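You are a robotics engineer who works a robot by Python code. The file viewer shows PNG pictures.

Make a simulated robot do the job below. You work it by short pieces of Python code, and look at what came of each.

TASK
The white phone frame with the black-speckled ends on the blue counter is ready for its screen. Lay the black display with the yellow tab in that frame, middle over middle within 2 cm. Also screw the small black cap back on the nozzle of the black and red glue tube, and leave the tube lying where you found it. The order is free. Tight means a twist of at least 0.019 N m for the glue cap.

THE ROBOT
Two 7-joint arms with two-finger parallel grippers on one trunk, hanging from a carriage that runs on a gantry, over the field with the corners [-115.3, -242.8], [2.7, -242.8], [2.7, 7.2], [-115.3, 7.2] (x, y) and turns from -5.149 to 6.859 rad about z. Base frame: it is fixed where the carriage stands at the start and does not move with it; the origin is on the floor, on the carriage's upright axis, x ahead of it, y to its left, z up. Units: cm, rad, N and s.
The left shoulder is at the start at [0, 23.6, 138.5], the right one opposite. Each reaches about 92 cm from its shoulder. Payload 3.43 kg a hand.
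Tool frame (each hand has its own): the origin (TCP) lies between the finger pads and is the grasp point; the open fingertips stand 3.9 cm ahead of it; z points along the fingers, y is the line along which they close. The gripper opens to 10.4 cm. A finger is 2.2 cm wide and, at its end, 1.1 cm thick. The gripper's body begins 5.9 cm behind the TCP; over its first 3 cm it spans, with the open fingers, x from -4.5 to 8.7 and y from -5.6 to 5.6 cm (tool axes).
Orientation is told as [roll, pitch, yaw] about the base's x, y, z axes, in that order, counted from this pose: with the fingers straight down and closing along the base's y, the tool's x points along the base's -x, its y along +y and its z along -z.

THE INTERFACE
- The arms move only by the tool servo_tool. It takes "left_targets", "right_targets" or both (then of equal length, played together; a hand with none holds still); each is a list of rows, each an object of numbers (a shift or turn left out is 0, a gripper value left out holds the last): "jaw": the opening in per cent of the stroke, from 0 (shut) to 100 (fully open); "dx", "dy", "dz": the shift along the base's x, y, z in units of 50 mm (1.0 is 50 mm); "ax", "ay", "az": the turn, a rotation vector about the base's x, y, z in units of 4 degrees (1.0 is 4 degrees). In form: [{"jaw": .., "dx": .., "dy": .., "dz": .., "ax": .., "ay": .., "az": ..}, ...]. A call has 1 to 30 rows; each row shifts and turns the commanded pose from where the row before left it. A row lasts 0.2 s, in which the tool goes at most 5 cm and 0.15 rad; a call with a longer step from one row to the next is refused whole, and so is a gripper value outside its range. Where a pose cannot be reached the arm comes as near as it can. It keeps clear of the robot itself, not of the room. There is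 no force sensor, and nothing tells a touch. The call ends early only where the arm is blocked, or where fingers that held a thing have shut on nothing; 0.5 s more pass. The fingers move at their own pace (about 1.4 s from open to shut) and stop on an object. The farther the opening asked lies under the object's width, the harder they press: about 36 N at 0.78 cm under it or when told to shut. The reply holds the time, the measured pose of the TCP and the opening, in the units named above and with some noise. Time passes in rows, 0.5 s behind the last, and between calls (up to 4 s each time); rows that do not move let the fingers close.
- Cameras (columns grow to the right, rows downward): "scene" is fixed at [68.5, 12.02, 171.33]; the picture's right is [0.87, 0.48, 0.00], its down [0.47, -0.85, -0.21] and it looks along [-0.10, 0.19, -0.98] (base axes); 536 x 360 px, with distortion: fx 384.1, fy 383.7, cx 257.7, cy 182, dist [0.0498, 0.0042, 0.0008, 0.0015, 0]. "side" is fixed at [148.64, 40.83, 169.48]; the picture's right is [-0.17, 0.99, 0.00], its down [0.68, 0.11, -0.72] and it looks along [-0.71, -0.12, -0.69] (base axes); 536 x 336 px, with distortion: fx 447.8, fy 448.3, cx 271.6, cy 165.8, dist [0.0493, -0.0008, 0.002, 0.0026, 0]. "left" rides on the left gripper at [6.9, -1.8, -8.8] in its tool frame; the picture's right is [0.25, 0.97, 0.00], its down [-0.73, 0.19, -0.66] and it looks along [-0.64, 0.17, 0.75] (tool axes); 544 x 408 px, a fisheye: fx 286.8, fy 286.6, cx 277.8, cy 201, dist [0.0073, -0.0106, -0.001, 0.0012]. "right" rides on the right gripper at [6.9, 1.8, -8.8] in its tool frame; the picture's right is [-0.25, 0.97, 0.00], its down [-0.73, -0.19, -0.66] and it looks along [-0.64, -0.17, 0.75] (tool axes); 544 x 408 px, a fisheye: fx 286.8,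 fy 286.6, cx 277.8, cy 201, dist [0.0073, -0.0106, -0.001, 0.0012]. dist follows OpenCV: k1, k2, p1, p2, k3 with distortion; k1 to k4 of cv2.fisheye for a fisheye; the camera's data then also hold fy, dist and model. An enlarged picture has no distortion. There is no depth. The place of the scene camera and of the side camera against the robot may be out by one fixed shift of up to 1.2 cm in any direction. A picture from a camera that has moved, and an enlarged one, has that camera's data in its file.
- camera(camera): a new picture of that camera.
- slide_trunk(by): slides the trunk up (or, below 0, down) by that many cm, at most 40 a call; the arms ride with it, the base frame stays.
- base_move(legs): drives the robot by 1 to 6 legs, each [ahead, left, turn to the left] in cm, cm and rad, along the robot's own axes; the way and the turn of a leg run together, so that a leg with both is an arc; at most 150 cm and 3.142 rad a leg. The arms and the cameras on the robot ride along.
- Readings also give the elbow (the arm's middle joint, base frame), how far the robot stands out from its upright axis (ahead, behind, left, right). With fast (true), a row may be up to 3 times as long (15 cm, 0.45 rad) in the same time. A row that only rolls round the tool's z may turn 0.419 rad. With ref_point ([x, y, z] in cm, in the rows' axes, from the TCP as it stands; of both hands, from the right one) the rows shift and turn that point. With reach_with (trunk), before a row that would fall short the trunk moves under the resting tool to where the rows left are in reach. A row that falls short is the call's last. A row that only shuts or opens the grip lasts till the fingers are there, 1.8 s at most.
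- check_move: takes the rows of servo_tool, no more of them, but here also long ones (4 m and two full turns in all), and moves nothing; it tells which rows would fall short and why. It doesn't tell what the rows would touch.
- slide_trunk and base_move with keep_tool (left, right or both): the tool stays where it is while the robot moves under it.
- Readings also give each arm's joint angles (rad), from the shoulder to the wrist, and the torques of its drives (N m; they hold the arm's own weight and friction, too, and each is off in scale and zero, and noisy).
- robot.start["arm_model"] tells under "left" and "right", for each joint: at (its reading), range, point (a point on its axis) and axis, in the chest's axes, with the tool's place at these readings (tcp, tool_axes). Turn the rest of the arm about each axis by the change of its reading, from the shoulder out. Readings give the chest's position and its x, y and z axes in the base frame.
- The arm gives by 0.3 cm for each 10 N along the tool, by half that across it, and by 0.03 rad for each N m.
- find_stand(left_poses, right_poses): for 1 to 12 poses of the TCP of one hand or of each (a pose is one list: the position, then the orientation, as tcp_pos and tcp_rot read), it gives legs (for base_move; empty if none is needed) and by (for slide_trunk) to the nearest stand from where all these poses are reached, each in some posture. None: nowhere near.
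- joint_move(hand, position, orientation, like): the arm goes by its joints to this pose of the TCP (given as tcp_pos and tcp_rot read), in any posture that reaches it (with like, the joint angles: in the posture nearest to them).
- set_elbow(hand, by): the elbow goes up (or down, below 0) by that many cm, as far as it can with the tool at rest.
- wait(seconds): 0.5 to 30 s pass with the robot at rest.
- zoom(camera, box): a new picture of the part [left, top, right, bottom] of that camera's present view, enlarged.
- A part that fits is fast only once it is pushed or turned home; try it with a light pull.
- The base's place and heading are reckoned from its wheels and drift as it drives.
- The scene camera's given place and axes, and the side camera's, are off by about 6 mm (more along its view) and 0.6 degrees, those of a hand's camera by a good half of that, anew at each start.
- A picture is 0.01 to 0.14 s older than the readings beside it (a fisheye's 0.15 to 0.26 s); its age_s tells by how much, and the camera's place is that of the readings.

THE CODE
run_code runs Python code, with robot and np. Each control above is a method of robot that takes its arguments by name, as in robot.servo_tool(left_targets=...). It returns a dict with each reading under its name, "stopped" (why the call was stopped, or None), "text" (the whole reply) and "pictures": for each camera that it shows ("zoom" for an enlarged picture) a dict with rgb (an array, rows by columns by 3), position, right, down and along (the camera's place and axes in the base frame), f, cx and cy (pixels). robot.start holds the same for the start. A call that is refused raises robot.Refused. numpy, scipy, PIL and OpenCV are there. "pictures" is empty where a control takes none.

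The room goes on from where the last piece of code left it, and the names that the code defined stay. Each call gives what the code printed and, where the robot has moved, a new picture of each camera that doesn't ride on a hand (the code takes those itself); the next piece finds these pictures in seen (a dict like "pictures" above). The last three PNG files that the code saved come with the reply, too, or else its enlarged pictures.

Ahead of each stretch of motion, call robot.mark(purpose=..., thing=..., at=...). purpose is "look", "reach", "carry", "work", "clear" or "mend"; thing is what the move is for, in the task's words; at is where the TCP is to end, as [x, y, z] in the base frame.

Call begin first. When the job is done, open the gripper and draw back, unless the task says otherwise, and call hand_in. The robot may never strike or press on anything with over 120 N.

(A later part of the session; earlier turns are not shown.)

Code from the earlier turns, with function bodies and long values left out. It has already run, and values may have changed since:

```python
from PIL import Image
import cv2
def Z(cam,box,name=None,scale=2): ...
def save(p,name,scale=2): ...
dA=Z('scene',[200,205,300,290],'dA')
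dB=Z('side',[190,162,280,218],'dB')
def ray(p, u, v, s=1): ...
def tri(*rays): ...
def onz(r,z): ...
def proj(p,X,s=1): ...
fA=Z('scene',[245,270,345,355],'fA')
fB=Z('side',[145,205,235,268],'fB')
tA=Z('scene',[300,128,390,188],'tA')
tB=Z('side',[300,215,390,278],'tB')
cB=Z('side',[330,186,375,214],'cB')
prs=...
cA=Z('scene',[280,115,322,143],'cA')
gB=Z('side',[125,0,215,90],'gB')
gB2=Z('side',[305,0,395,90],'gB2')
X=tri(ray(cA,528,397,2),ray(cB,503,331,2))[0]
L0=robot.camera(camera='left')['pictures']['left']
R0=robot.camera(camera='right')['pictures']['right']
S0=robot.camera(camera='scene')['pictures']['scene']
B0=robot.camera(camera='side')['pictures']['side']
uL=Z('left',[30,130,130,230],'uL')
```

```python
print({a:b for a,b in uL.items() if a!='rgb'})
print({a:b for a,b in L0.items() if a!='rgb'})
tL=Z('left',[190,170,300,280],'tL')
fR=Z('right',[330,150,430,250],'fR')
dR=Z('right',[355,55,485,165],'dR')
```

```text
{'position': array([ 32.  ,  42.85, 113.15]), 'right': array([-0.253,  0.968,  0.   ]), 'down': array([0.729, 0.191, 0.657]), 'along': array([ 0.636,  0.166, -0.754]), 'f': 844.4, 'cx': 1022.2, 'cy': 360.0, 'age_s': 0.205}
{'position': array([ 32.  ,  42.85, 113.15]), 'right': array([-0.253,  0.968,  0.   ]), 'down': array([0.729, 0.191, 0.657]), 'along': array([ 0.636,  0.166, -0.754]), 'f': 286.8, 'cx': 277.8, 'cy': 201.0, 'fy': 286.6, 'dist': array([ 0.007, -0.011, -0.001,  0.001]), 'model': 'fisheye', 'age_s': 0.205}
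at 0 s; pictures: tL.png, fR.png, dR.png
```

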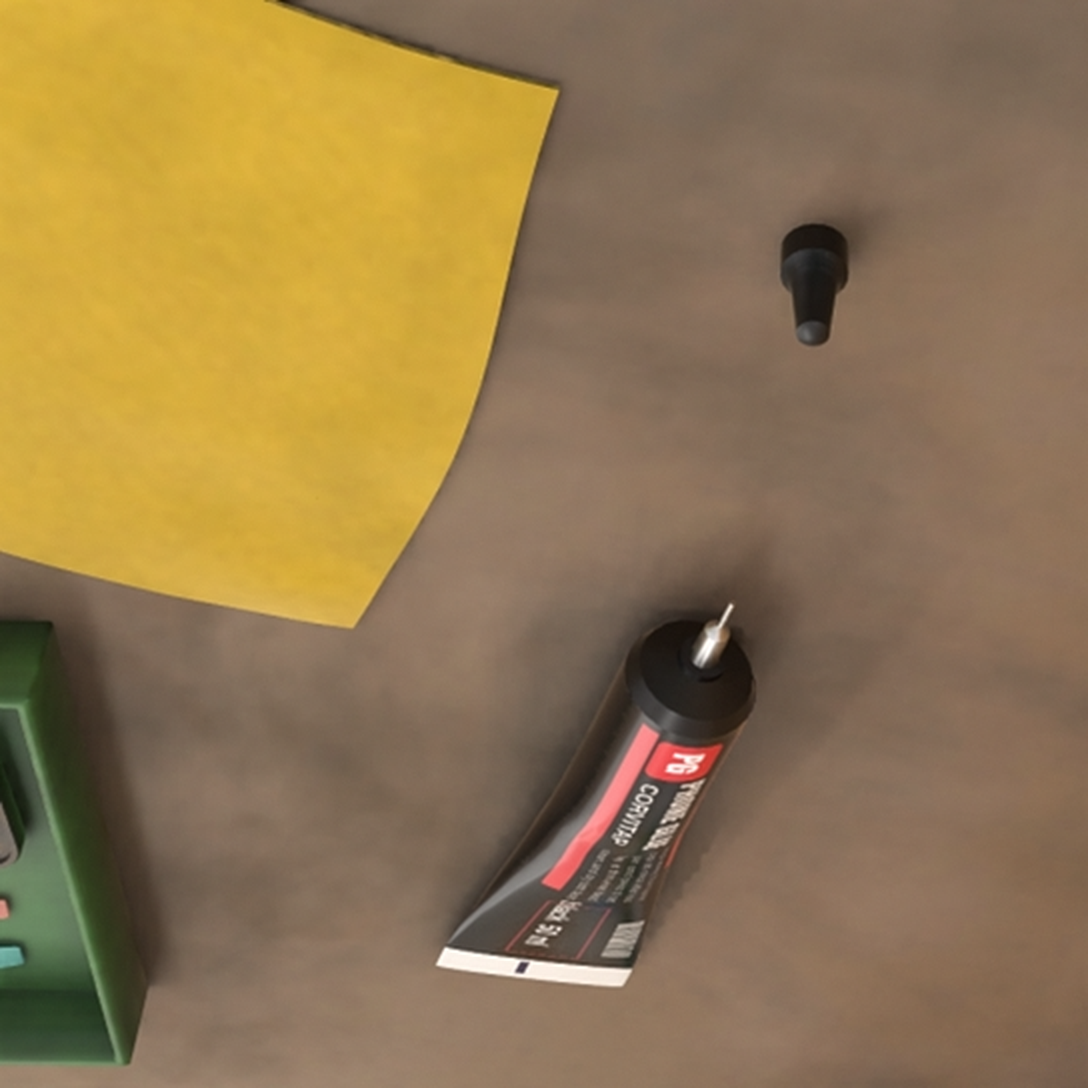

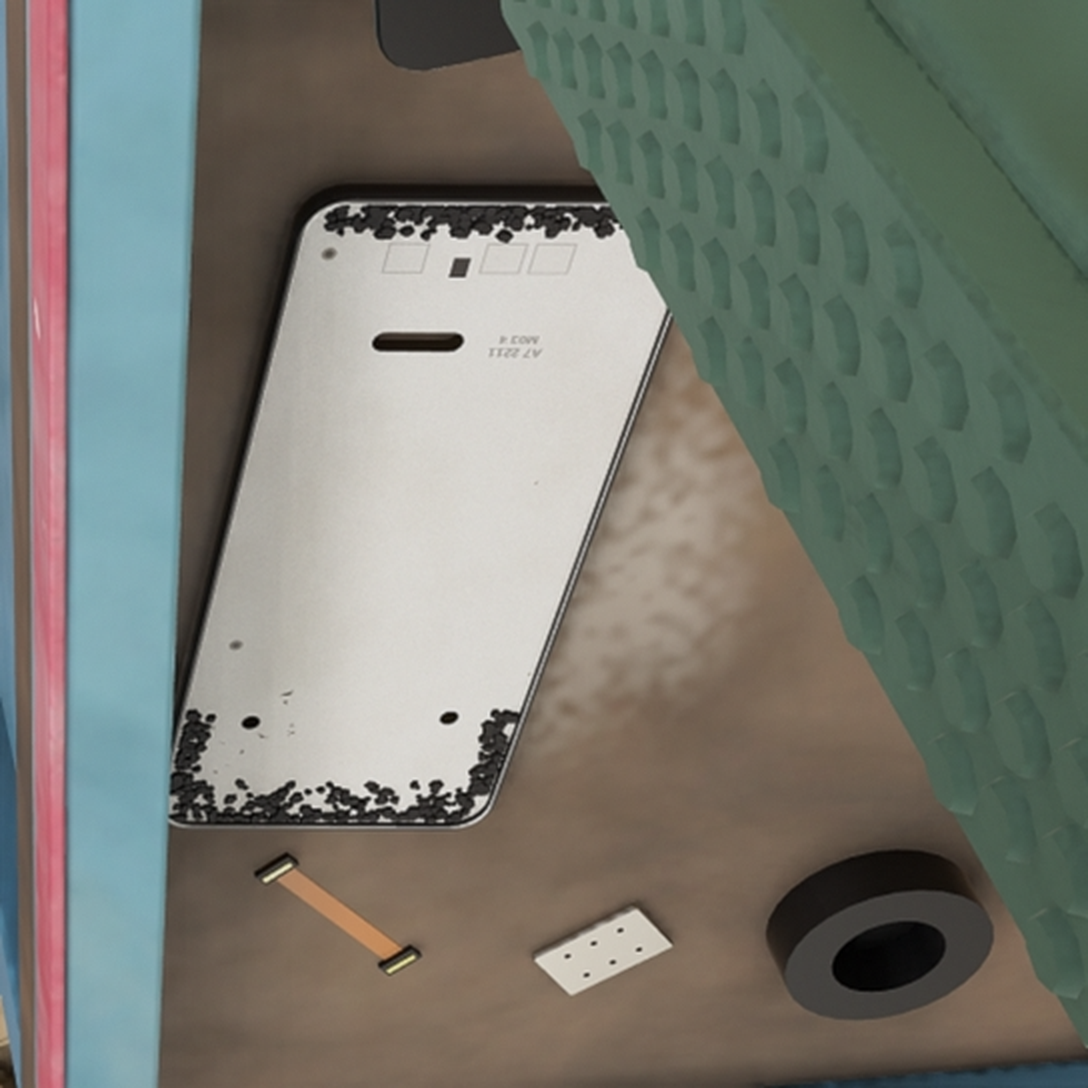

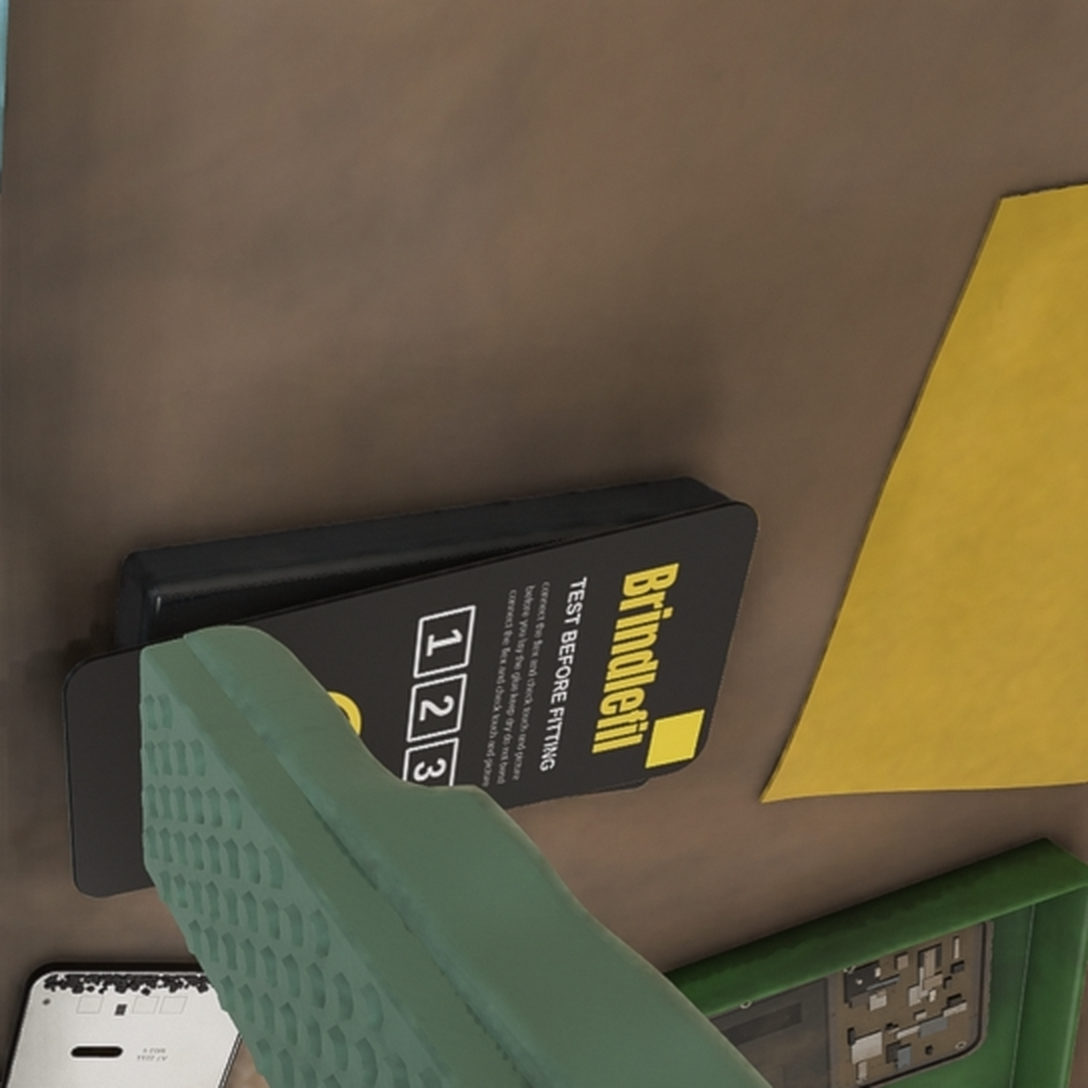

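```python
def tile(ps,name,scale=1):
    ims=[Image.fromarray(p['rgb'].astype(np.uint8)) for p in ps]
    W=sum(i.width for i in ims);H=max(i.height for i in ims)
    o=Image.new('RGB',(W,H));x=0
    for i in ims:o.paste(i,(x,0));x+=i.width
    o=o.resize((int(W*scale),int(H*scale)),Image.LANCZOS);o.save(name+'.png');print(name,[i.size for i in ims])
Lf1=Z('left',[140,90,210,160]);Lf2=Z('left',[350,130,420,200])
Rf1=Z('right',[140,140,210,210]);Rf2=Z('right',[355,90,425,160])
tile([Lf1,Lf2],'Lf');tile([Rf1,Rf2],'Rf')
gA1=Z('scene',[155,42,215,82]);gA2=Z('scene',[100,242,160,282])
tile([gA1,gA2],'gA')
```

```text
Lf [(544, 544), (544, 544)]
Rf [(544, 544), (544, 544)]
gA [(536, 357), (536, 357)]
at 0 s; pictures: Lf.png, Rf.png, gA.png
```

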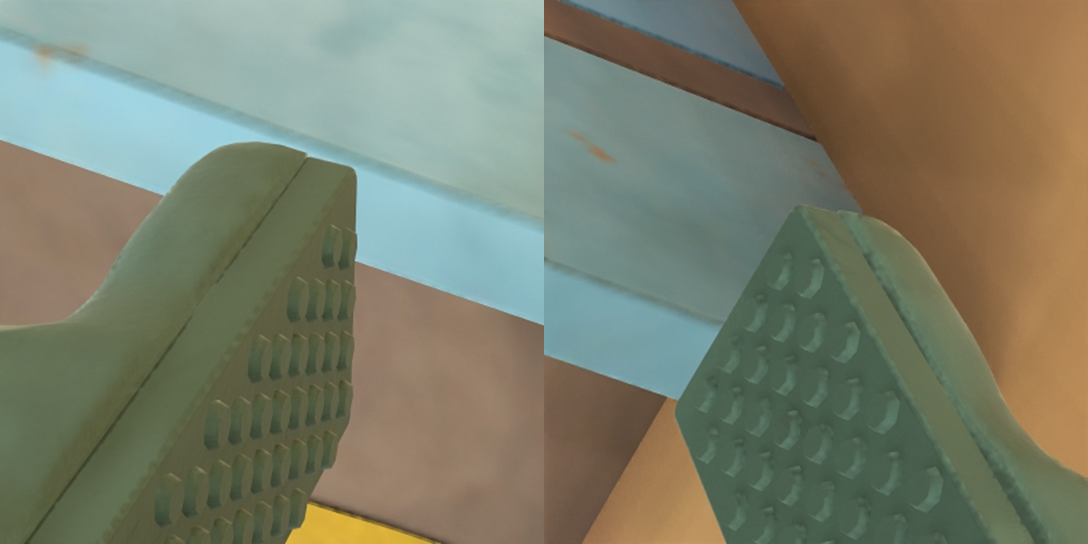

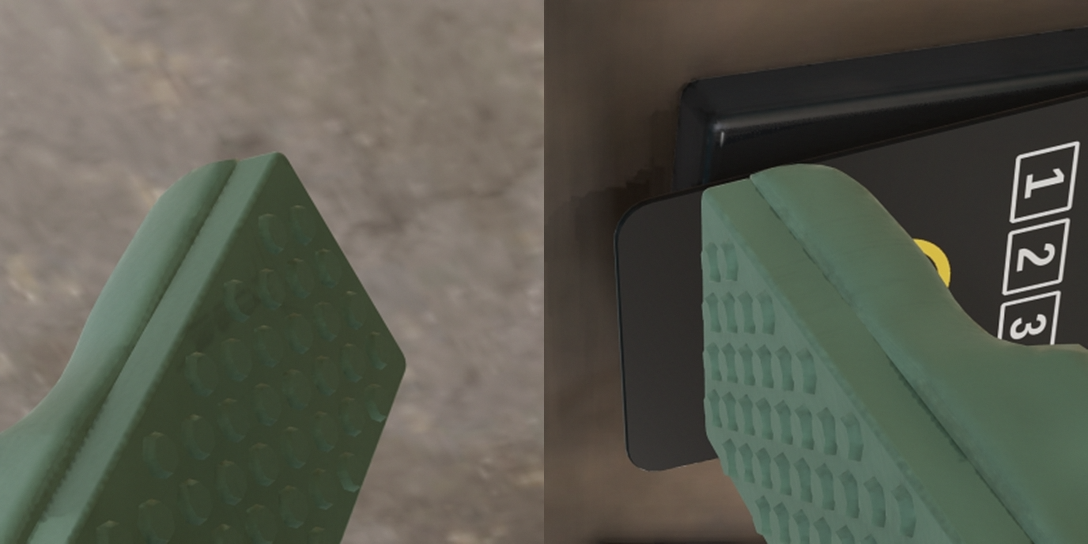

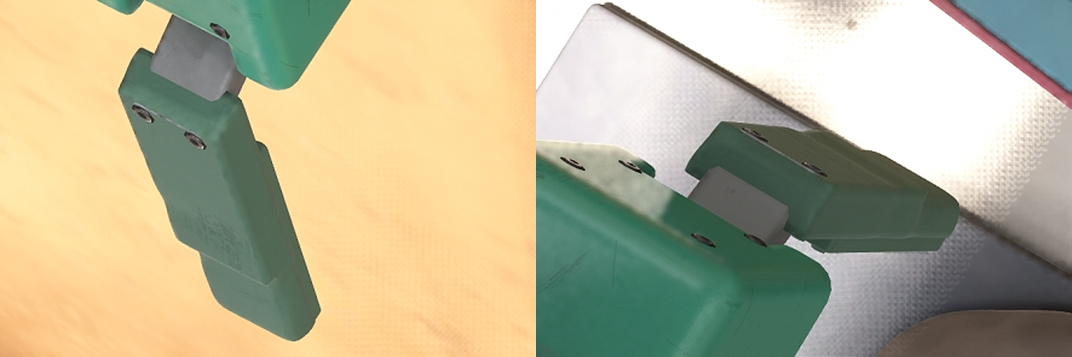

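```python
from scipy.spatial.transform import Rotation as Rot
from scipy.optimize import least_squares
R0m=np.diag([-1.,1,-1])
def rpy2R(r): return Rot.from_euler('xyz',r).as_matrix()@R0m
def R2rpy(R): return Rot.from_matrix(R@R0m.T).as_euler('xyz')
def camR(p):
    M=np.array([p['right'],p['down'],p['along']]).T
    U,_,Vt=np.linalg.svd(M);return U@Vt
AM=robot.start['arm_model']
CT={}
for h in('left','right'):
    p=robot.start['pictures'][h];Rt=np.array(AM[h]['tool_axes']).T
    t=np.array(AM[h]['tcp'])+np.array(robot.start['chest position'])
    print(h,Rt.T@(p['position']-t))
    CT[h]=(Rt.T@camR(p),np.array([6.9,-1.8 if h=='left' else 1.8,-8.8]))
r=robot.camera(camera='left');print(r.keys());print(r['text'])
def tool_of(p,h):
    R=camR(p)@CT[h][0].T
    return np.array(p['position'])-R@CT[h][1],R
for h,ps in(('left',(Lf1,Lf2)),('right',(Rf1,Rf2))):
    t,R=tool_of(ps[0],h);print(t)
    for p,sy in zip(ps,(-1,1)):
        print([proj(p,t+R@np.array([sx*1.1,sy*5.2,3.9])) for sx in(1,-1)])
for h,p in(('right',gB),('left',gB2)):
    t,R=tool_of(robot.start['pictures'][h],h)
    print(h,[proj(p,t+R@np.array([sx*1.1,sy*5.2,3.9]),2) for sy in(-1,1) for sx in(1,-1)])
for h,p,sy in(('left',gA1,-1),('right',gA2,1)):
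    t,R=tool_of(robot.start['pictures'][h],h)
    print(h,[proj(p,t+R@np.array([sx*1.1,sy*5.2,3.9])) for sx in(1,-1)])
```

```text
left [ 6.859 -1.8   -8.821]
right [ 6.918  1.74  -8.771]
dict_keys(['stopped', 'text', 'taken', 'pictures'])
taken
[ 38.901  44.65  104.351]
[array([311.126, 132.421]), array([307.077, 398.405])]
[array([203.053, 175.031]), array([ 78.632, 392.855])]
[ 51.582  -1.71  106.471]
[array([303.999,  94.731]), array([431.569, 318.246])]
[array([165.514, 140.707]), array([169.156, 398.175])]
right [array([450.187, 572.562]), array([429.13 , 605.445]), array([724.167, 598.721]), array([706.498, 632.294])]
left [array([406.456, 550.186]), array([402.35 , 581.488]), array([682.281, 575.094]), array([681.621, 607.027])]
left [array([314.266, 233.418]), array([398.436, 276.944])]
right [array([388.886, 151.145]), array([483.821, 206.718])]
at 0 s; pictures: none, as the robot has not moved
```

```python
OBS=[]  # (cam, pic, epoch, name or ('tool',hand,t,R,xyz), u,v,s, sigma_px)
def ob(cam,p,ep,d,s=2,sig=2.0):
    for k,uv in d.items(): OBS.append((cam,p,ep,k,uv[0],uv[1],s,sig))
ob('scene',dA,0,{'QC':(476,431),'tab':(704,192),'n1':(473,305),'n2':(528,336),'n1tl':(460,274),'clothB':(931,137)})
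ob('side',dB,0,{'QC':(403,262),'tab':(756,381),'n1':(544,225),'n2':(528,277),'n1tl':(577,205)})
ob('scene',fA,0,{'d1':(698,420),'d2':(601,537),'d3':(525,498),'d4':(270,250),'sq':(338,192),'flex':(768,621),'flex2':(935,608)})
ob('side',fB,0,{'d1':(498,504),'d2':(349,450),'d3':(374,372),'d4':(578,95),'sq':(654,133),'flex':(291,634)})
ob('scene',tA,0,{'tip':(343,169),'PG':(513,246),'crimpL':(892,667),'crimpR':(990,503),'mark':(917,582),'clothC':(365,564)})
ob('side',tB,0,{'tip':(604,42),'PG':(599,143),'crimpL':(408,569),'crimpR':(602,620),'mark':(495,570),'clothC':(302,186)})
ob('scene',cA,0,{'captop':(547,340)},sig=4);ob('side',cB,0,{'captop':(519,238)},sig=4)
ob('left',tL,0,{'tip':(731,605),'PG':(684,762),'crimpL':(436,965),'crimpR':(625,987),'mark':(522,967),'clothC':(354,628),'captop':(813,333),'clothD':(559,90)})
ob('left',uL,0,{'QC':(602,595),'n1':(714,565),'n2':(732,619),'d4':(529,725),'sq':(595,761)})
ob('right',fR,0,{'d1':(449,717),'d2':(251,722),'d3':(236,645),'d4':(329,254),'sq':(460,267),'flex':(277,870),'flex2':(400,962)})
ob('right',dR,0,{'tab':(674,739),'n1':(445,642),'n2':(436,711),'n1tl':(475,605),'clothB':(761,802),'clothA':(1001,198)})
ob('scene',S0,0,{'clothA':(498,375),'clothD':(566,287)},sig=1);ob('side',B0,0,{'clothA':(567,363),'clothD':(665,385)},sig=1)
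TO=[] # known tool points: cam,pic,epoch,hand,t,R,xyz,u,v,s,sig
def tob(cam,p,ep,h,tR,lst,s=1,sig=4):
    for xyz,uv in lst: TO.append((cam,p,ep,h,tR[0],tR[1],np.array(xyz,float),uv[0],uv[1],s,sig))
TL0=tool_of(L0,'left');TR0=tool_of(R0,'right')
w=1.06
tob('left',Lf1,0,'left',TL0,[((w,-5.2,3.88),(355,168)),((-w,-5.2,3.88),(352,422))],sig=6)
tob('left',Lf2,0,'left',TL0,[((w,5.2,3.88),(797-544,205)),((-w,5.2,3.88),(674-544,414))],sig=6)
tob('right',Rf1,0,'right',TR0,[((w,-5.2,3.88),(281,152)),((-w,-5.2,3.88),(407,363))],sig=6)
tob('right',Rf2,0,'right',TR0,[((w,5.2,3.88),(702-544,190)),((-w,5.2,3.88),(706-544,436))],sig=6)
tob('side',gB,0,'right',TR0,[((w,-5.2,3.88),(427,566)),((-w,-5.2,3.88),(408,594)),((-w,5.2,3.88),(688,620))],s=2,sig=3)
tob('side',gB2,0,'left',TL0,[((-w,-5.2,3.88),(382,569)),((-w,5.2,3.88),(666,594))],s=2,sig=3)
tob('scene',gA1,0,'left',TL0,[((-w,-5.2,3.88),(321,311))]);tob('scene',gA2,0,'right',TR0,[((-w,5.2,3.88),(938-536,250))])
CAMS=['scene','side','left','right']
def ep_T(e): # nominal base frame of an epoch -> world
    return Rot.from_rotvec([0,0,e[2]]).as_matrix(),np.array([e[0],e[1],0])
def campose(cam,p,cc,e):
    R=camR(p);o=np.array(p['position'],float)
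    o=o+R@cc[:3];R=R@Rot.from_rotvec(cc[3:]).as_matrix()
    if cam in('left','right'):
        Re,te=ep_T(e);o=Re@o+te;R=Re@R
    return o,R
def camdir(p,u,v,s):
    return camR(p).T@ray(p,u,v,s)[1]
def BA(verbose=True):
    global CC,EP,PT
    names=sorted({o[3] for o in OBS});ne=max([o[2] for o in OBS]+[o[2] for o in TO])
    X0=[tri(*[ray(o[1],*o[4:7]) for o in OBS if o[3]==n])[0] for n in names]
    D=[camdir(o[1],*o[4:7]) for o in OBS];DT=[camdir(o[1],*o[7:10]) for o in TO]
    def unpack(x):
        cc={c:x[6*i:6*i+6] for i,c in enumerate(CAMS)}
        ep=[np.zeros(3)]+[x[24+3*i:27+3*i] for i in range(ne)]
        pt={n:x[24+3*ne+3*i:27+3*ne+3*i] for i,n in enumerate(names)}
        return cc,ep,pt
    def res(x):
        cc,ep,pt=unpack(x);r=[];cache={}
        def cp(o):
            k=id(o[1])
            if k not in cache: cache[k]=campose(o[0],o[1],cc[o[0]],ep[o[2]])
            return cache[k]
        for o,d in zip(OBS,D):
            c,R=cp(o);v=R.T@(pt[o[3]]-c)
            r+=list((v[:2]/v[2]-d[:2]/d[2])*o[1]['f']*o[6]/o[7])
        for o,d in zip(TO,DT):
            c,R=cp(o);Re,te=ep_T(ep[o[2]]);v=R.T@(Re@(o[4]+o[5]@o[6])+te-c)
            r+=list((v[:2]/v[2]-d[:2]/d[2])*o[1]['f']*o[9]/o[10])
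        for c in CAMS:
            k=(0.9,0.01) if c in('scene','side') else (0.3,0.006)
            r+=list(cc[c][:3]/k[0])+list(cc[c][3:]/k[1])
        for e in ep[1:]: r+=list(e/np.array([1.5,1.5,0.03]))
        return np.array(r)
    x0=np.concatenate([np.zeros(24+3*ne)]+X0)
    s=least_squares(res,x0,x_scale='jac');CC,EP,PT=unpack(s.x)
    cov=np.linalg.inv(s.jac.T@s.jac);sc,se,sp=unpack(np.sqrt(np.diag(cov)))
    print('rms',np.sqrt(np.mean(s.fun**2)))
    for c in CAMS:print(c,CC[c][:3],np.degrees(CC[c][3:]),'+-',sc[c][:3])
    print('EP',[list(np.round(e,4)) for e in EP])
    if verbose:
        for n in names:print(n,PT[n],sp[n])
    for i,o in enumerate(OBS+TO):
        if np.abs(s.fun[2*i:2*i+2]).max()>2:print('big',o[0],o[3],s.fun[2*i:2*i+2])
BA()
```

```text
rms 0.8147374743801733
scene [ 1.069 -0.431  0.329] [0.29  0.381 0.017] +- [0.325 0.263 0.129]
side [0.535 0.326 0.024] [-0.056  0.073  0.151] +- [0.365 0.475 0.195]
left [-0.383 -0.2    0.054] [ 0.054 -0.041  0.213] +- [0.038 0.056 0.052]
right [ 0.052 -0.358  0.07 ] [0.057 0.206 0.234] +- [0.048 0.055 0.054]
EP [[np.float64(0.0), np.float64(0.0), np.float64(0.0)]]
PG [74.286 49.478 78.03 ] [0.104 0.073 0.136]
QC [65.356 13.976 79.146] [0.091 0.063 0.101]
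captop [62.634 49.349 77.704] [0.095 0.064 0.112]
clothA [58.098 29.604 75.457] [0.103 0.098 0.154]
clothB [72.77  27.873 75.658] [0.11  0.088 0.183]
clothC [74.789 42.503 75.521] [0.106 0.071 0.134]
clothD [60.114 44.181 75.586] [0.115 0.063 0.137]
crimpL [85.636 45.833 75.797] [0.117 0.085 0.163]
crimpR [86.01  50.324 75.379] [0.121 0.088 0.169]
d1 [86.921  9.387 75.79 ] [0.117 0.083 0.15 ]
d2 [85.994  5.397 75.795] [0.117 0.083 0.146]
d3 [83.69   5.271 75.808] [0.115 0.08  0.14 ]
d4 [74.452  7.668 75.776] [0.104 0.07  0.119]
flex [91.043  5.644 75.546] [0.123 0.089 0.16 ]
flex2 [94.898  8.149 75.561] [0.143 0.094 0.197]
mark [85.312 47.804 75.744] [0.118 0.085 0.164]
n1 [63.62  16.949 79.176] [0.085 0.058 0.094]
n1tl [62.841 17.524 79.196] [0.087 0.059 0.102]
n2 [65.381 16.942 79.174] [0.087 0.059 0.097]
sq [75.234  9.805 76.006] [0.104 0.07  0.12 ]
tab [67.739 22.831 79.202] [0.09  0.063 0.112]
tip [70.37  49.561 77.213] [0.103 0.071 0.129]
big scene sq [-2.43   1.089]
big side sq [-1.891 -3.841]
big left d4 [-2.068 -0.261]
big left sq [6.908 0.686]
at 0 s; pictures: none, as the robot has not moved
```

```python
OBS[:]=[o for o in OBS if not(o[0]=='left' and o[3]=='sq')]
BA()
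def C(cam,p,ep=0):
    o,R=campose(cam,p,CC[cam],EP[ep] if isinstance(ep,int) else ep);q=dict(p);q.update(position=o,right=R[:,0],down=R[:,1],along=R[:,2]);return q
def ortho(p,z,xr,yr,res=0.025,name=None,grid=1,gamma=1):
    xs=np.arange(xr[0],xr[1],res);ys=np.arange(yr[1],yr[0],-res)
    X,Y=np.meshgrid(xs,ys);P=np.stack([X,Y,np.full_like(X,z)],-1)-p['position']
    c=np.stack([P@p['right'],P@p['down'],P@p['along']],-1)
    u=p['f']*c[...,0]/c[...,2]+p['cx'];v=p['f']*c[...,1]/c[...,2]+p['cy']
    im=cv2.remap(p['rgb'].astype(np.uint8),u.astype(np.float32),v.astype(np.float32),cv2.INTER_CUBIC)
    im=(255*(im/255.)**gamma).astype(np.uint8)
    if grid:
        for x in np.arange(np.ceil(xr[0]),xr[1],grid):
            for y in np.arange(np.ceil(yr[0]),yr[1],grid):
                cv2.circle(im,(int(round((x-xr[0])/res)),int(round((yr[1]-y)/res))),1,(0,255,0),-1)
            cv2.putText(im,'%g'%x,(int((x-xr[0])/res)-8,12),0,0.4,(0,255,0))
        for y in np.arange(np.ceil(yr[0]),yr[1],grid):cv2.putText(im,'%g'%y,(2,int((yr[1]-y)/res)+4),0,0.4,(0,255,0))
    if name:Image.fromarray(im).save(name+'.png')
    return im
s0,b0=C('scene',S0),C('side',B0)
for k,(a,b) in {'nearRailTopWall':((573,85),(823,292)),'nearRailBotWall':((569,127),(808,350)),'nearRailTopR':((281,456),(446,228)),'corner':((303,466),(449,281)),'sprayNoz':((908,250),(790,468)),'sprayBack':((980,292),(790,545)),'tray1':((652,396),(598,459)),'tray2':((616,540),(459,464))}.items(): print(k,tri(ray(s0,*a,2),ray(b0,*b,2)))
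a,b=C('scene',dA),C('side',dB)
print('box top corner',tri(ray(a,768,224,2),ray(b,752,485,2)))
print('box top corner2',tri(ray(a,287,468,2),ray(C('left',uL),426,400,2),ray(C('right',dR),152,598,2)))
ortho(a,79.17,(57,75),(3,27),name='o1',gamma=0.6)
ortho(C('scene',fA),75.95,(70,93),(-1,16),name='o2')
```

```text
rms 0.378524685834988
scene [ 1.042 -0.424  0.456] [0.267 0.385 0.06 ] +- [0.326 0.265 0.129]
side [0.367 0.523 0.285] [0.066 0.12  0.157] +- [0.364 0.474 0.196]
left [-0.306 -0.206  0.032] [ 0.003 -0.27   0.188] +- [0.039 0.056 0.052]
right [ 0.051 -0.363  0.09 ] [0.05  0.211 0.292] +- [0.048 0.055 0.054]
EP [[np.float64(0.0), np.float64(0.0), np.float64(0.0)]]
PG [74.279 49.343 78.13 ] [0.104 0.074 0.137]
QC [65.332 13.907 79.28 ] [0.091 0.063 0.102]
captop [62.641 49.231 77.791] [0.094 0.065 0.113]
clothA [58.102 29.536 75.572] [0.103 0.098 0.154]
clothB [72.744 27.806 75.763] [0.11  0.088 0.182]
clothC [74.776 42.377 75.638] [0.106 0.072 0.134]
clothD [60.117 44.074 75.676] [0.114 0.064 0.137]
crimpL [85.607 45.687 75.922] [0.117 0.086 0.164]
crimpR [85.982 50.167 75.501] [0.12  0.089 0.17 ]
d1 [86.857  9.357 75.876] [0.117 0.083 0.15 ]
d2 [85.928  5.376 75.879] [0.117 0.083 0.146]
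d3 [83.628  5.252 75.892] [0.115 0.08  0.14 ]
d4 [74.383  7.621 75.933] [0.104 0.069 0.119]
flex [90.967  5.62  75.629] [0.123 0.089 0.16 ]
flex2 [94.813  8.113 75.652] [0.143 0.094 0.198]
mark [85.284 47.654 75.866] [0.118 0.087 0.165]
n1 [63.594 16.885 79.303] [0.085 0.058 0.094]
n1tl [62.829 17.484 79.29 ] [0.086 0.059 0.102]
n2 [65.353 16.877 79.302] [0.086 0.059 0.098]
sq [75.283  9.88  75.911] [0.105 0.07  0.122]
tab [67.722 22.776 79.294] [0.09  0.063 0.112]
tip [70.368 49.43  77.31 ] [0.102 0.072 0.129]
nearRailTopWall (array([49.76 , 63.709, 86.894]), [np.float64(0.2295045744418927), np.float64(0.22950457444188388)])
nearRailBotWall (array([49.854, 64.121, 75.981]), [np.float64(0.07527772438905447), np.float64(0.07527772438907412)])
nearRailTopR (array([42.931,  8.475, 86.264]), [np.float64(0.11727843119016783), np.float64(0.11727843119017034)])
corner (array([42.608,  8.093, 75.386]), [np.float64(0.06916391676593121), np.float64(0.06916391676593399)])
sprayNoz (array([90.239, 56.334, 97.925]), [np.float64(0.23027280020119212), np.float64(0.23027280020118848)])
sprayBack (array([98.404, 56.237, 96.795]), [np.float64(0.22875712443195168), np.float64(0.22875712443194218)])
tray1 (array([76.23 , 36.209, 77.459]), [np.float64(0.04995646853953171), np.float64(0.04995646853952593)])
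tray2 (array([80.167, 18.721, 77.735]), [np.float64(0.1431625249072462), np.float64(0.14316252490724482)])
box top corner (array([69.724, 23.028, 77.986]), [np.float64(0.023182738485910993), np.float64(0.023182738485908523)])
box top corner2 (array([61.225, 10.467, 78.031]), [np.float64(0.09411431681434512), np.float64(0.07036237295551853), np.float64(0.0779689131033695)])
at 0 s; pictures: o1.png, o2.png
```

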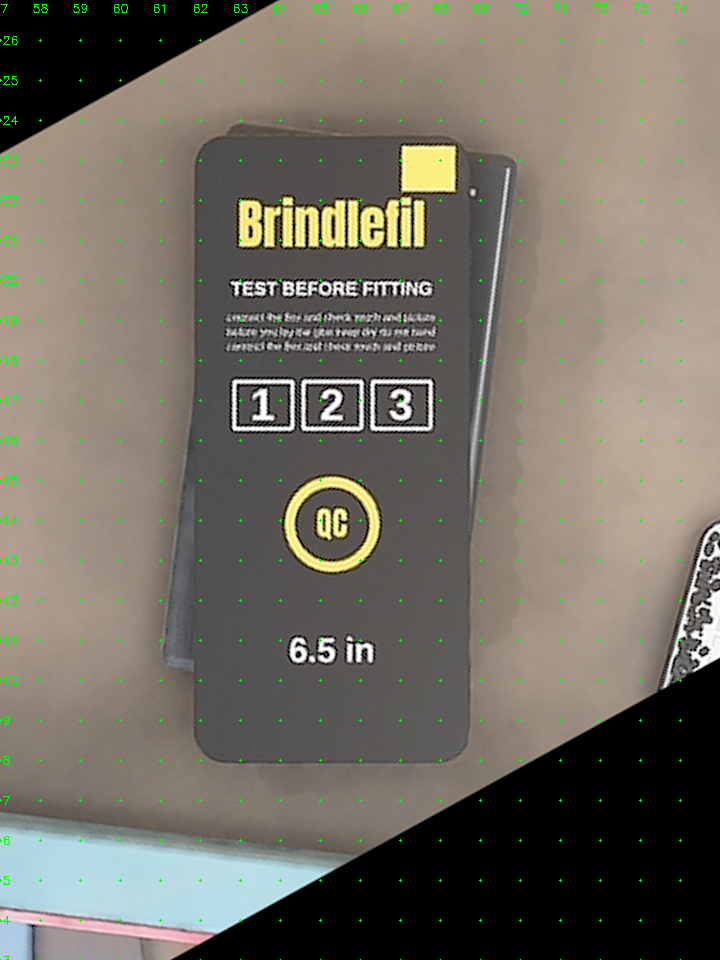

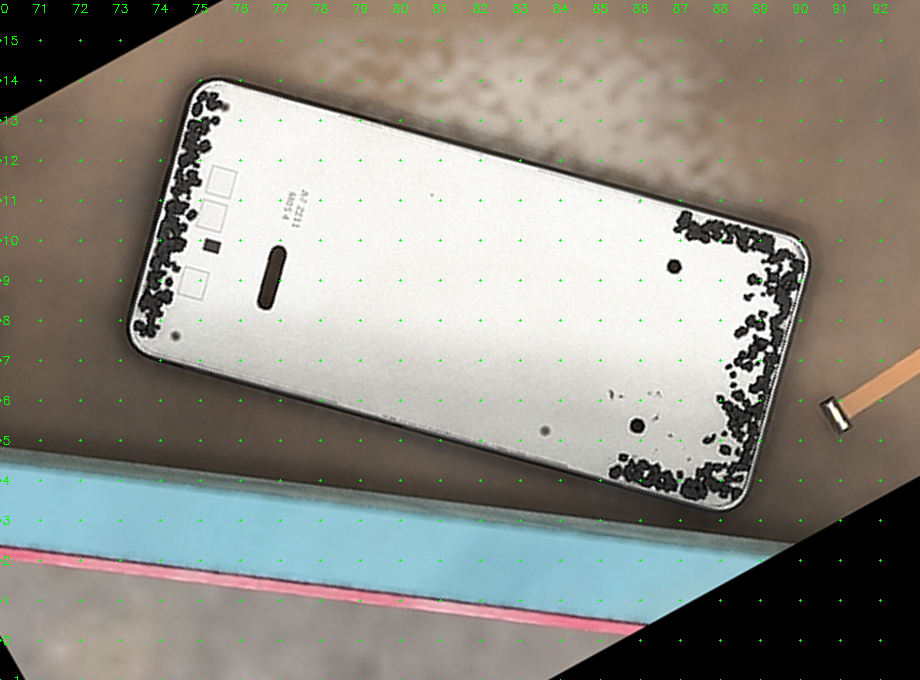

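```python
def FK(h,q,full=False):
    m=AM[h];R=np.eye(3);t=np.zeros(3);pts=[]
    for i in range(7):
        a=np.array(m['axis'][i]);a=a/np.linalg.norm(a);p=np.array(m['point'][i])
        pts.append(R@p+t)
        Ri=Rot.from_rotvec(a*(q[i]-m['at'][i])).as_matrix()
        t=R@(p-Ri@p)+t;R=R@Ri
    out=(R@np.array(m['tcp'])+t,R@np.array(m['tool_axes']).T)
    return out+(np.array(pts),) if full else out
def Rz(a):return Rot.from_rotvec([0,0,a]).as_matrix()
def IK(h,pos,R,base,q0=None):
    # base=(x,y,z,theta)
    Rb=Rz(base[3]);p=Rb.T@(np.array(pos)-np.array(base[:3]));Rl=Rb.T@R
    rg=np.array(AM[h]['range']);q0=np.array(AM[h]['at'] if q0 is None else q0)
    def f(q):
        t,Rq=FK(h,q);return np.r_[t-p,30*Rot.from_matrix(Rq@Rl.T).as_rotvec(),0.05*(q-q0)]
    s=least_squares(f,np.clip(q0,rg[:,0]+1e-3,rg[:,1]-1e-3),bounds=(rg[:,0],rg[:,1]))
    pts=FK(h,s.x,True)[2]@Rb.T+np.array(base[:3])
    return s.x,np.linalg.norm(s.fun[:6]),pts
d2r=np.radians
def yawR(d):return rpy2R([0,0,d2r(d)])
def show(n,h,pos,R,base,q0=None):
    q,e,pts=IK(h,pos,R,base,q0);print(n,q,'err %.2f'%e,'elbow',pts[3].round(1),'d %.1f'%np.linalg.norm(pts[5]-pts[1]));return q
for th in(55,60,65):
  for z in(112,118):
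    b=(2.5,7,z,d2r(th));print(th,z)
    show(' disp','right',(65.3,12.8,82.7),yawR(-90),b)
    show(' frame','right',(78.8,9.4,79.6),yawR(-194.5),b,[0,1,0,1,1.8,2.5,-1])
    show(' cap','right',(62.6,49.2,79.6),yawR(0),b)
for th in(-20,-25,-30):
  for z in(112,118):
    b=(2.5,7,z,d2r(th));print(th,z)
    show(' tube','left',(74.5,49.1,79.7),yawR(-5),b)
print(robot.find_stand(right_poses=[[65.3,12.8,82.7,0,0,-1.57],[78.8,9.4,79.6,0,0,2.89],[62.6,49.2,79.6,0,0,0]]))
print(robot.find_stand(left_poses=[[74.5,49.1,79.7,0,0,0]]))
print(robot.find_stand(left_poses=[[74.5,49.1,79.7,0,0,0],[65.3,12.8,82.7,0,0,-1.57],[78.8,9.4,79.6,0,0,2.89]]))
```

```text
55 112
 disp [ 0.76  -0.227  1.129  1.174  1.789  2.862  3.002] err 21.01 elbow [33.  -4.3 89.2] d 46.8
 frame [ 0.687  0.688 -0.02   1.322  2.044  2.64  -0.571] err 0.00 elbow [44.2 -0.3 89.1] d 60.2
 cap [ 0.039  1.048 -0.228  1.062  2.174  2.477  3.002] err 6.06 elbow [39.  16.1 95.6] d 65.9
55 118
 disp [0.76  0.04  0.433 1.603 1.789 2.862 3.002] err 21.01 elbow [33.  -4.3 89.2] d 48.2
 frame [ 0.687  0.661 -0.075  1.275  2.254  2.369 -0.362] err 0.00 elbow [43.  -0.6 93.8] d 61.5
 cap [ 0.055  0.972 -0.229  1.069  2.253  2.381  3.002] err 8.68 elbow [38.5 14.8 99.5] d 65.8
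60 112
 disp [ 0.885 -0.333  1.217  1.187  1.807  2.862  3.002] err 20.18 elbow [32.4 -3.2 89.4] d 45.1
 frame [ 0.798  0.628  0.005  1.387  1.975  2.72  -0.664] err 0.00 elbow [44.3  0.6 88.1] d 58.7
 cap [ 0.124  1.007 -0.229  1.12   2.147  2.511  3.002] err 4.55 elbow [39.6 17.3 94.5] d 65.2
60 118
 disp [ 0.885 -0.081  0.57   1.582  1.807  2.862  3.002] err 20.18 elbow [32.4 -3.2 89.4] d 46.6
 frame [ 0.798  0.603 -0.061  1.35   2.214  2.424 -0.426] err 0.00 elbow [43.   0.3 92.8] d 60.1
 cap [ 0.139  0.931 -0.229  1.128  2.222  2.421  3.002] err 7.31 elbow [39.1 15.9 98.4] d 65.1
65 112
 disp [ 1.011 -0.425  1.283  1.209  1.821  2.862  3.002] err 19.24 elbow [31.8 -2.  89.5] d 43.6
 frame [ 0.913  0.57   0.038  1.435  1.908  2.794 -0.759] err 0.00 elbow [44.4  1.7 87.3] d 57.3
 cap [ 0.212  0.961 -0.228  1.186  2.124  2.54   3.002] err 3.09 elbow [40.1 18.4 93.2] d 64.3
65 118
 disp [ 1.011 -0.177  0.662  1.581  1.821  2.862  3.002] err 19.24 elbow [31.8 -2.  89.5] d 45.1
 frame [ 0.913  0.553 -0.049  1.412  2.179  2.471 -0.488] err 0.00 elbow [43.   1.3 91.9] d 58.8
 cap [ 0.226  0.886 -0.229  1.19   2.196  2.453  3.002] err 5.97 elbow [39.5 17.  97.3] d 64.2
-20 112
 tube [0.651 0.918 0.244 0.56  2.404 2.135 2.015] err 0.00 elbow [38.4 37.9 99.2] d 67.8
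-20 118
 tube [0.651 0.957 0.128 0.498 2.517 1.928 2.128] err 0.00 elbow [ 38.5  37.9 104.5] d 69.0
-25 112
 tube [0.759 0.791 0.348 0.634 2.355 2.216 1.946] err 0.00 elbow [38.8 37.2 97.3] d 66.3
-25 118
 tube [0.759 0.803 0.256 0.586 2.47  2.017 2.061] err 0.00 elbow [ 38.6  37.1 102.1] d 67.5
-30 112
 tube [0.869 0.693 0.426 0.692 2.315 2.278 1.882] err 0.00 elbow [39.2 36.4 95.9] d 64.9
-30 118
 tube [0.869 0.693 0.341 0.652 2.436 2.08  2.003] err 0.00 elbow [ 38.9  36.3 100.5] d 66.2
{'stopped': None, 'text': 'legs: [[2.35, 7.23, 0.0], [0.0, 0.0, 1.571]]\nby: -30.0', 'legs': [[2.35, 7.23, 0.0], [0.0, 0.0, 1.571]], 'by': -30.0, 'pictures': {}}
{'stopped': None, 'text': 'legs: [[2.35, 7.23, 0.0], [0.0, 0.0, -1.047]]\nby: -30.0', 'legs': [[2.35, 7.23, 0.0], [0.0, 0.0, -1.047]], 'by': -30.0, 'pictures': {}}
{'stopped': None, 'text': 'legs: [[2.35, 7.23, 0.0], [0.0, 0.0, -1.047]]\nby: -30.0', 'legs': [[2.35, 7.23, 0.0], [0.0, 0.0, -1.047]], 'by': -30.0, 'pictures': {}}
at 0 s; pictures: scene, side
```

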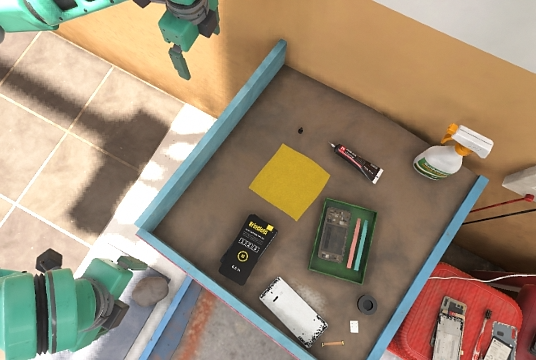

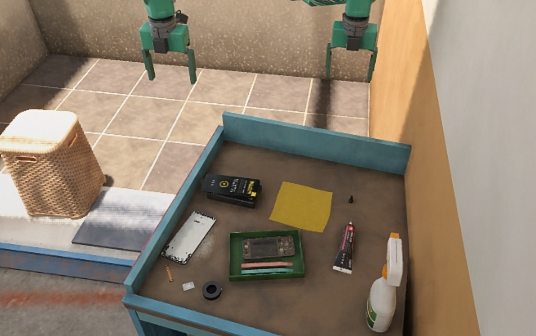

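```python
b=(2.5,7,138.5,d2r(70))
q=show('disp','right',(65.3,12.8,82.7),yawR(90),b,[0.9,0.5,0,1.4,2.2,2.4,0.7])
q=show('frame','right',(78.8,9.4,79.6),yawR(-14.5),b,q)
for z in(130,126,123):
    b=(2.5,7,z,d2r(70));print(z)
    q=show('disp','right',(65.3,12.8,82.7),yawR(90),b,[0.9,0.5,0,1.4,2.2,2.4,0.7])
    q=show('disp up','right',(65.3,12.8,90),yawR(90),b,q)
    q=show('frame','right',(78.8,9.4,79.6),yawR(-14.5),b,q)
    q=show('cap','right',(62.6,49.2,79.6),yawR(90),b,q)
    q=show('cap up','right',(62.6,49.2,90),yawR(90),b,q)
ql=None;qr=[0,0.5,0,1.4,2.2,2.4,0.7]
for f in np.linspace(0,1,6):
    b=(2.5*f,7*f,138.5,d2r(70*f));print(f)
    ql=show(' L','left',(30,48,100),yawR(0),b,ql);qr=show(' R','right',(56,5,96),yawR(90),b,qr)
for th in(70,40,10,-10,-30):
    ql=show(' L%d'%th,'left',(30,48,85),yawR(0),(2.5,7,123,d2r(th)),ql)
```

```text
disp [ 0.893  0.099 -0.112  1.629  2.493  1.976  1.251] err 0.00 elbow [ 29.5   0.6 106.2] d 55.0
frame [ 1.051  0.594 -0.229  1.047  2.641  1.71   3.002] err 1.70 elbow [ 42.7   2.1 111.3] d 66.1
130
disp [ 0.893  0.073 -0.032  1.795  2.284  2.324  1.043] err 0.00 elbow [30.   0.7 97.9] d 50.1
disp up [0.893 0.026 0.172 1.815 1.992 2.701 0.75 ] err 0.00 elbow [31.6  1.3 98.7] d 46.8
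frame [ 1.031  0.478 -0.069  1.228  2.476  2.007  2.92 ] err 0.00 elbow [ 41.7   2.2 102.3] d 62.3
cap [ 0.297  0.905 -0.172  0.684  2.624  1.701  1.977] err 0.00 elbow [ 40.5  20.  110.5] d 69.3
cap up [0.297 0.761 0.018 0.945 2.403 2.137 1.756] err 0.00 elbow [ 39.8  19.  109.4] d 65.7
126
disp [0.893 0.072 0.023 1.843 2.142 2.519 0.901] err 0.00 elbow [30.8  1.  94.1] d 48.2
disp up [ 0.893 -0.15   0.595  1.616  1.845  2.862  0.603] err 0.00 elbow [32.2  1.5 97. ] d 45.3
frame [1.031 0.367 0.175 1.183 2.402 2.139 2.846] err 0.00 elbow [41.7  2.2 99. ] d 60.5
cap [0.297 0.765 0.038 0.742 2.544 1.874 1.898] err 0.00 elbow [ 40.   19.2 105.8] d 67.7
cap up [0.297 0.681 0.254 0.858 2.335 2.248 1.688] err 0.00 elbow [ 40.   19.2 106.8] d 64.6
123
disp [0.893 0.058 0.105 1.848 1.998 2.694 0.756] err 0.00 elbow [31.5  1.3 91.5] d 46.9
disp up [ 0.893 -0.306  0.96   1.407  1.845  2.862  0.603] err 0.00 elbow [32.2  1.5 97. ] d 44.5
frame [1.031 0.278 0.399 1.096 2.356 2.215 2.8  ] err 0.00 elbow [41.8  2.3 97.2] d 59.3
cap [0.297 0.677 0.235 0.695 2.5   1.962 1.853] err 0.00 elbow [ 39.8  19.1 103.5] d 66.7
cap up [0.297 0.625 0.47  0.725 2.305 2.294 1.658] err 0.00 elbow [ 40.1  19.3 105.8] d 64.0
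0.0
 L [ 0.683 -0.506  0.931  1.52   2.13   2.535  1.447] err 0.00 elbow [  1.7  25.  111.2] d 42.3
 R [-0.472  0.819 -0.126  0.978  2.449  2.057  1.35 ] err 0.00 elbow [ 22.3 -12.2 117.4] d 66.3
0.2
 L [ 0.348 -0.349  0.886  1.404  2.138  2.525  1.545] err 0.00 elbow [ -0.2  27.6 111.3] d 45.7
 R [-0.245  0.524 -0.038  1.33   2.309  2.288  1.227] err 0.00 elbow [ 22.9 -12.6 112. ] d 60.2
0.4
 L [ 0.058 -0.161  0.818  1.265  2.168  2.485  1.622] err 0.00 elbow [ -1.3  29.  112. ] d 49.9
 R [0.006 0.274 0.029 1.602 2.193 2.452 1.105] err 0.00 elbow [ 23.4 -12.1 108.6] d 53.9
0.6000000000000001
 L [-0.198  0.038  0.729  1.12   2.219  2.417  1.684] err 0.00 elbow [ -1.8  29.1 113.3] d 54.2
 R [0.291 0.048 0.079 1.83  2.111 2.558 0.983] err 0.00 elbow [ 23.2 -10.5 106.8] d 47.7
0.8
 L [-0.427  0.236  0.627  0.976  2.282  2.327  1.732] err 0.00 elbow [ -1.8  28.5 115.1] d 58.4
 R [ 0.627 -0.152  0.104  2.02   2.081  2.596  0.861] err 0.00 elbow [ 22.1  -7.4 106.2] d 42.3
1.0
 L [-0.636  0.426  0.517  0.836  2.348  2.227  1.763] err 0.00 elbow [ -1.4  27.2 117.3] d 62.0
 R [ 1.03  -0.305  0.111  2.159  2.097  2.577  0.717] err 0.00 elbow [ 20.4  -1.9 106.5] d 38.2
 L70 [-0.636  0.425  0.528  0.837  2.338  2.243  1.752] err 0.00 elbow [ -1.3  27.2 102. ] d 61.8
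 L40 [-0.205 -0.088  0.784  1.23   2.162  2.493  1.669] err 0.00 elbow [-2.3 30.7 96.9] d 51.2
 L10 [ 0.338 -0.566  0.894  1.642  2.084  2.592  1.572] err 0.00 elbow [-1.5 30.3 95.3] d 39.8
 L-10 [ 0.824 -0.811  0.872  1.89   2.12   2.548  1.47 ] err 0.00 elbow [ 1. 26. 96.] d 33.7
 L-30 [ 1.443 -0.949  0.863  2.005  2.174  2.478  1.255] err 0.00 elbow [ 7.7 18.8 97.2] d 30.7
at 0 s; pictures: none, as the robot has not moved
```

```python
from scipy.spatial.transform import Slerp
from scipy.ndimage import gaussian_filter1d
def pose(h):
    return tool_of(robot.camera(camera=h)['pictures'][h],h)
def path(start,wps,n=None,v=3.5,w=0.135,smooth=0.06):
    P=[start[0]]+[np.array(x[0],float) for x in wps];Rs=[start[1]]+[x[1] for x in wps]
    seg=[max(np.linalg.norm(P[i+1]-P[i])/v,Rot.from_matrix(Rs[i+1]@Rs[i].T).magnitude()/w,1e-3)*(wps[i][2] if len(wps[i])>2 else 1) for i in range(len(wps))]
    T=np.r_[0,np.cumsum(seg)]
    if n is None:n=int(np.ceil(T[-1]+1.6))
    vel=np.minimum(1,np.minimum(np.arange(n)+1,n-np.arange(n))/2.5)
    s=np.minimum(np.cumsum(vel)/vel.sum()*T[-1],T[-1])
    pos=np.stack([np.interp(s,T,np.array(P)[:,k]) for k in range(3)],1)
    rot=Slerp(T,Rot.from_matrix(Rs))(s).as_matrix()
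    return [(p,R) for p,R in zip(pos,rot)]
def rows(start,pp,jaw=None,jaw_at=0):
    out=[];p0,R0_=start
    for i,(p,R) in enumerate(pp):
        d=(p-p0)/5;a=np.degrees(Rot.from_matrix(R@R0_.T).as_rotvec())/4
        r=dict(dx=float(d[0]),dy=float(d[1]),dz=float(d[2]),ax=float(a[0]),ay=float(a[1]),az=float(a[2]))
        if jaw is not None and i>=jaw_at:r['jaw']=float(jaw/10.4*100)
        out.append(r);p0,R0_=p,R
    return out
def plan(L=None,R=None,jl=None,jr=None,n=None,**k):
    st={h:pose(h) for h,x in(('left',L),('right',R)) if x};W={'left':L,'right':R};J={'left':jl,'right':jr}
    if n is None:n=max(len(path(st[h],W[h],**k)) for h in st)
    return {h+'_targets':rows(st[h],path(st[h],W[h],n=n,**k),J[h]) for h in st}
def go(pl,**k):
    global last
    last=robot.servo_tool(**pl,**k);print(last['text']);return last
qr=[0,0.5,0,1.4,2.2,2.4,0.7];ql=None
for f in np.linspace(0,1,4):
    b=(2.5*f,7*f,138.5,d2r(70*f));qr=show(' R','right',(59,6,101.5),yawR(90),b,qr);ql=show(' L','left',(30,49,101),yawR(0),b,ql)
pl=plan(L=[((30,49,101),yawR(0))],R=[((59,6,101.5),yawR(90))],jr=8.6,jl=5.0)
print(len(pl['left_targets']),robot.check_move(**pl)['text'])
```

```text
R [-0.465  0.989 -0.133  0.844  2.424  2.1    1.319] err 0.00 elbow [ 25.2 -11.  121.8] d 67.8
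 L [ 0.703 -0.493  0.966  1.488  2.101  2.571  1.398] err 0.00 elbow [  2.3  25.6 111.6] d 42.5
 R [-0.071  0.447  0.11   1.402  2.106  2.565  1.014] err 0.00 elbow [ 26.8 -10.7 112.2] d 57.2
 L [ 0.169 -0.209  0.866  1.288  2.13   2.534  1.554] err 0.00 elbow [ -0.6  29.2 112.2] d 48.6
 R [ 0.403 -0.052  0.438  1.668  1.872  2.833  0.713] err 0.00 elbow [ 26.8  -8.  108.8] d 46.5
 L [-0.26   0.126  0.706  1.053  2.222  2.414  1.667] err 0.00 elbow [ -1.4  29.5 114.4] d 55.8
 R [ 1.018 -0.421  0.605  1.876  1.845  2.862  0.477] err 0.00 elbow [ 24.7  -1.1 108.5] d 38.3
 L [-0.622  0.456  0.515  0.819  2.338  2.243  1.738] err 0.00 elbow [ -1.   27.8 117.9] d 62.2
14 every row is in reach
at 0 s; pictures: scene, side
```

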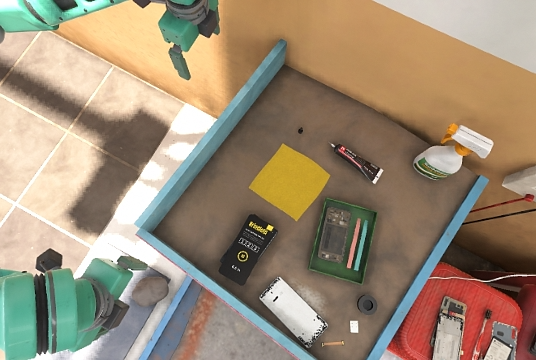

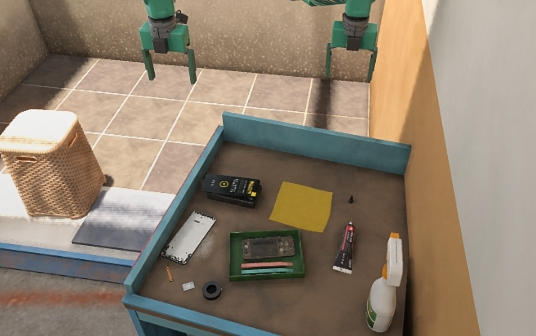

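```python
robot.mark(purpose='reach',thing='black display with the yellow tab',at=[65.3,12.8,82.7])
go(plan(L=[((30,49,101),yawR(0))],R=[((59,6.5,100),yawR(90))],jr=8.6,jl=5.0))
th=d2r(70);D=np.array([1.8,6.9,0]);al=Rz(-th/2)@D*(th/2)/np.sin(th/2)
last=robot.base_move(legs=[[float(al[0]),float(al[1]),float(th)]],keep_tool='both');print(last['text'])
print(pose('right'),pose('left'))
```

```text
clock: 3.4
left_tcp_pos: [29.98, 49.01, 100.91]
left_tcp_rot: [0.001, -0.002, -0.001]
left_grip_width: 5.03
left_joint angles: [0.702, -0.49, 0.951, 1.504, 2.098, 2.576, 1.396]
left_joint torques: [-0.08, 9.75, 15.9, 10.13, -0.13, 0.23, 0.18]
left_elbow: [2.24, 25.32, 111.39]
right_tcp_pos: [59.02, 6.46, 100.05]
right_tcp_rot: [0.001, -0.001, 1.573]
right_grip_width: 8.61
right_joint angles: [-0.469, 1.025, -0.175, 0.801, 2.466, 2.026, 1.363]
right_joint torques: [2.01, 23.95, 15.92, 11.1, 0.23, -0.23, -0.58]
right_elbow: [25.34, -10.77, 122.11]
left joints allow a turn about the tool's z of: [4.538, -1.745]
right joints allow a turn about the tool's z of: [1.571, -4.363]
trunk travel left (down, up): [-39.8, 24.2]
robot x, y, heading: [0.38, -0.14, 0.0]
stands out: [64.8, 14.6, 54.5, 33.1]
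chest position: [-0.04, 0.08, 138.51]
chest axes: [[1.0, 0.0, -0.0001], [0.0, 1.0, 0.0], [0.0001, 0.0, 1.0]]
clock: 13.5
left_tcp_pos: [30.07, 48.81, 100.94]
left_tcp_rot: [0.005, -0.002, 0.0]
left_grip_width: 5.03
left_joint angles: [-0.63, 0.48, 0.494, 0.81, 2.346, 2.225, 1.759]
left_joint torques: [-0.26, 21.59, 18.56, 10.34, -0.09, 0.18, 0.22]
left_elbow: [-1.18, 27.88, 118.01]
right_tcp_pos: [59.19, 6.31, 100.08]
right_tcp_rot: [0.001, -0.002, 1.568]
right_grip_width: 8.61
right_joint angles: [1.011, -0.262, 0.351, 1.974, 1.843, 2.869, 0.482]
right_joint torques: [1.61, 6.72, 10.58, 10.58, 0.18, -0.11, -0.48]
right_elbow: [25.04, -0.98, 106.87]
trunk travel left (down, up): [-39.8, 24.2]
robot x, y, heading: [2.05, 6.88, 1.218]
stands out: [55.1, 10.0, 33.5, 60.4]
chest position: [1.9, 6.88, 138.4]
chest axes: [[0.3448, 0.9387, 0.0], [-0.9387, 0.3448, 0.0], [0.0, 0.0, 1.0]]
(array([59.116,  6.21 , 99.993]), array([[-0.005, -1.   , -0.001],
       [-1.   ,  0.005,  0.002],
       [-0.002,  0.001, -1.   ]])) (array([ 30.077,  48.836, 101.003]), array([[-1.   ,  0.002,  0.   ],
       [ 0.002,  1.   ,  0.006],
       [-0.   ,  0.006, -1.   ]]))
at 13 s; pictures: scene, side
```

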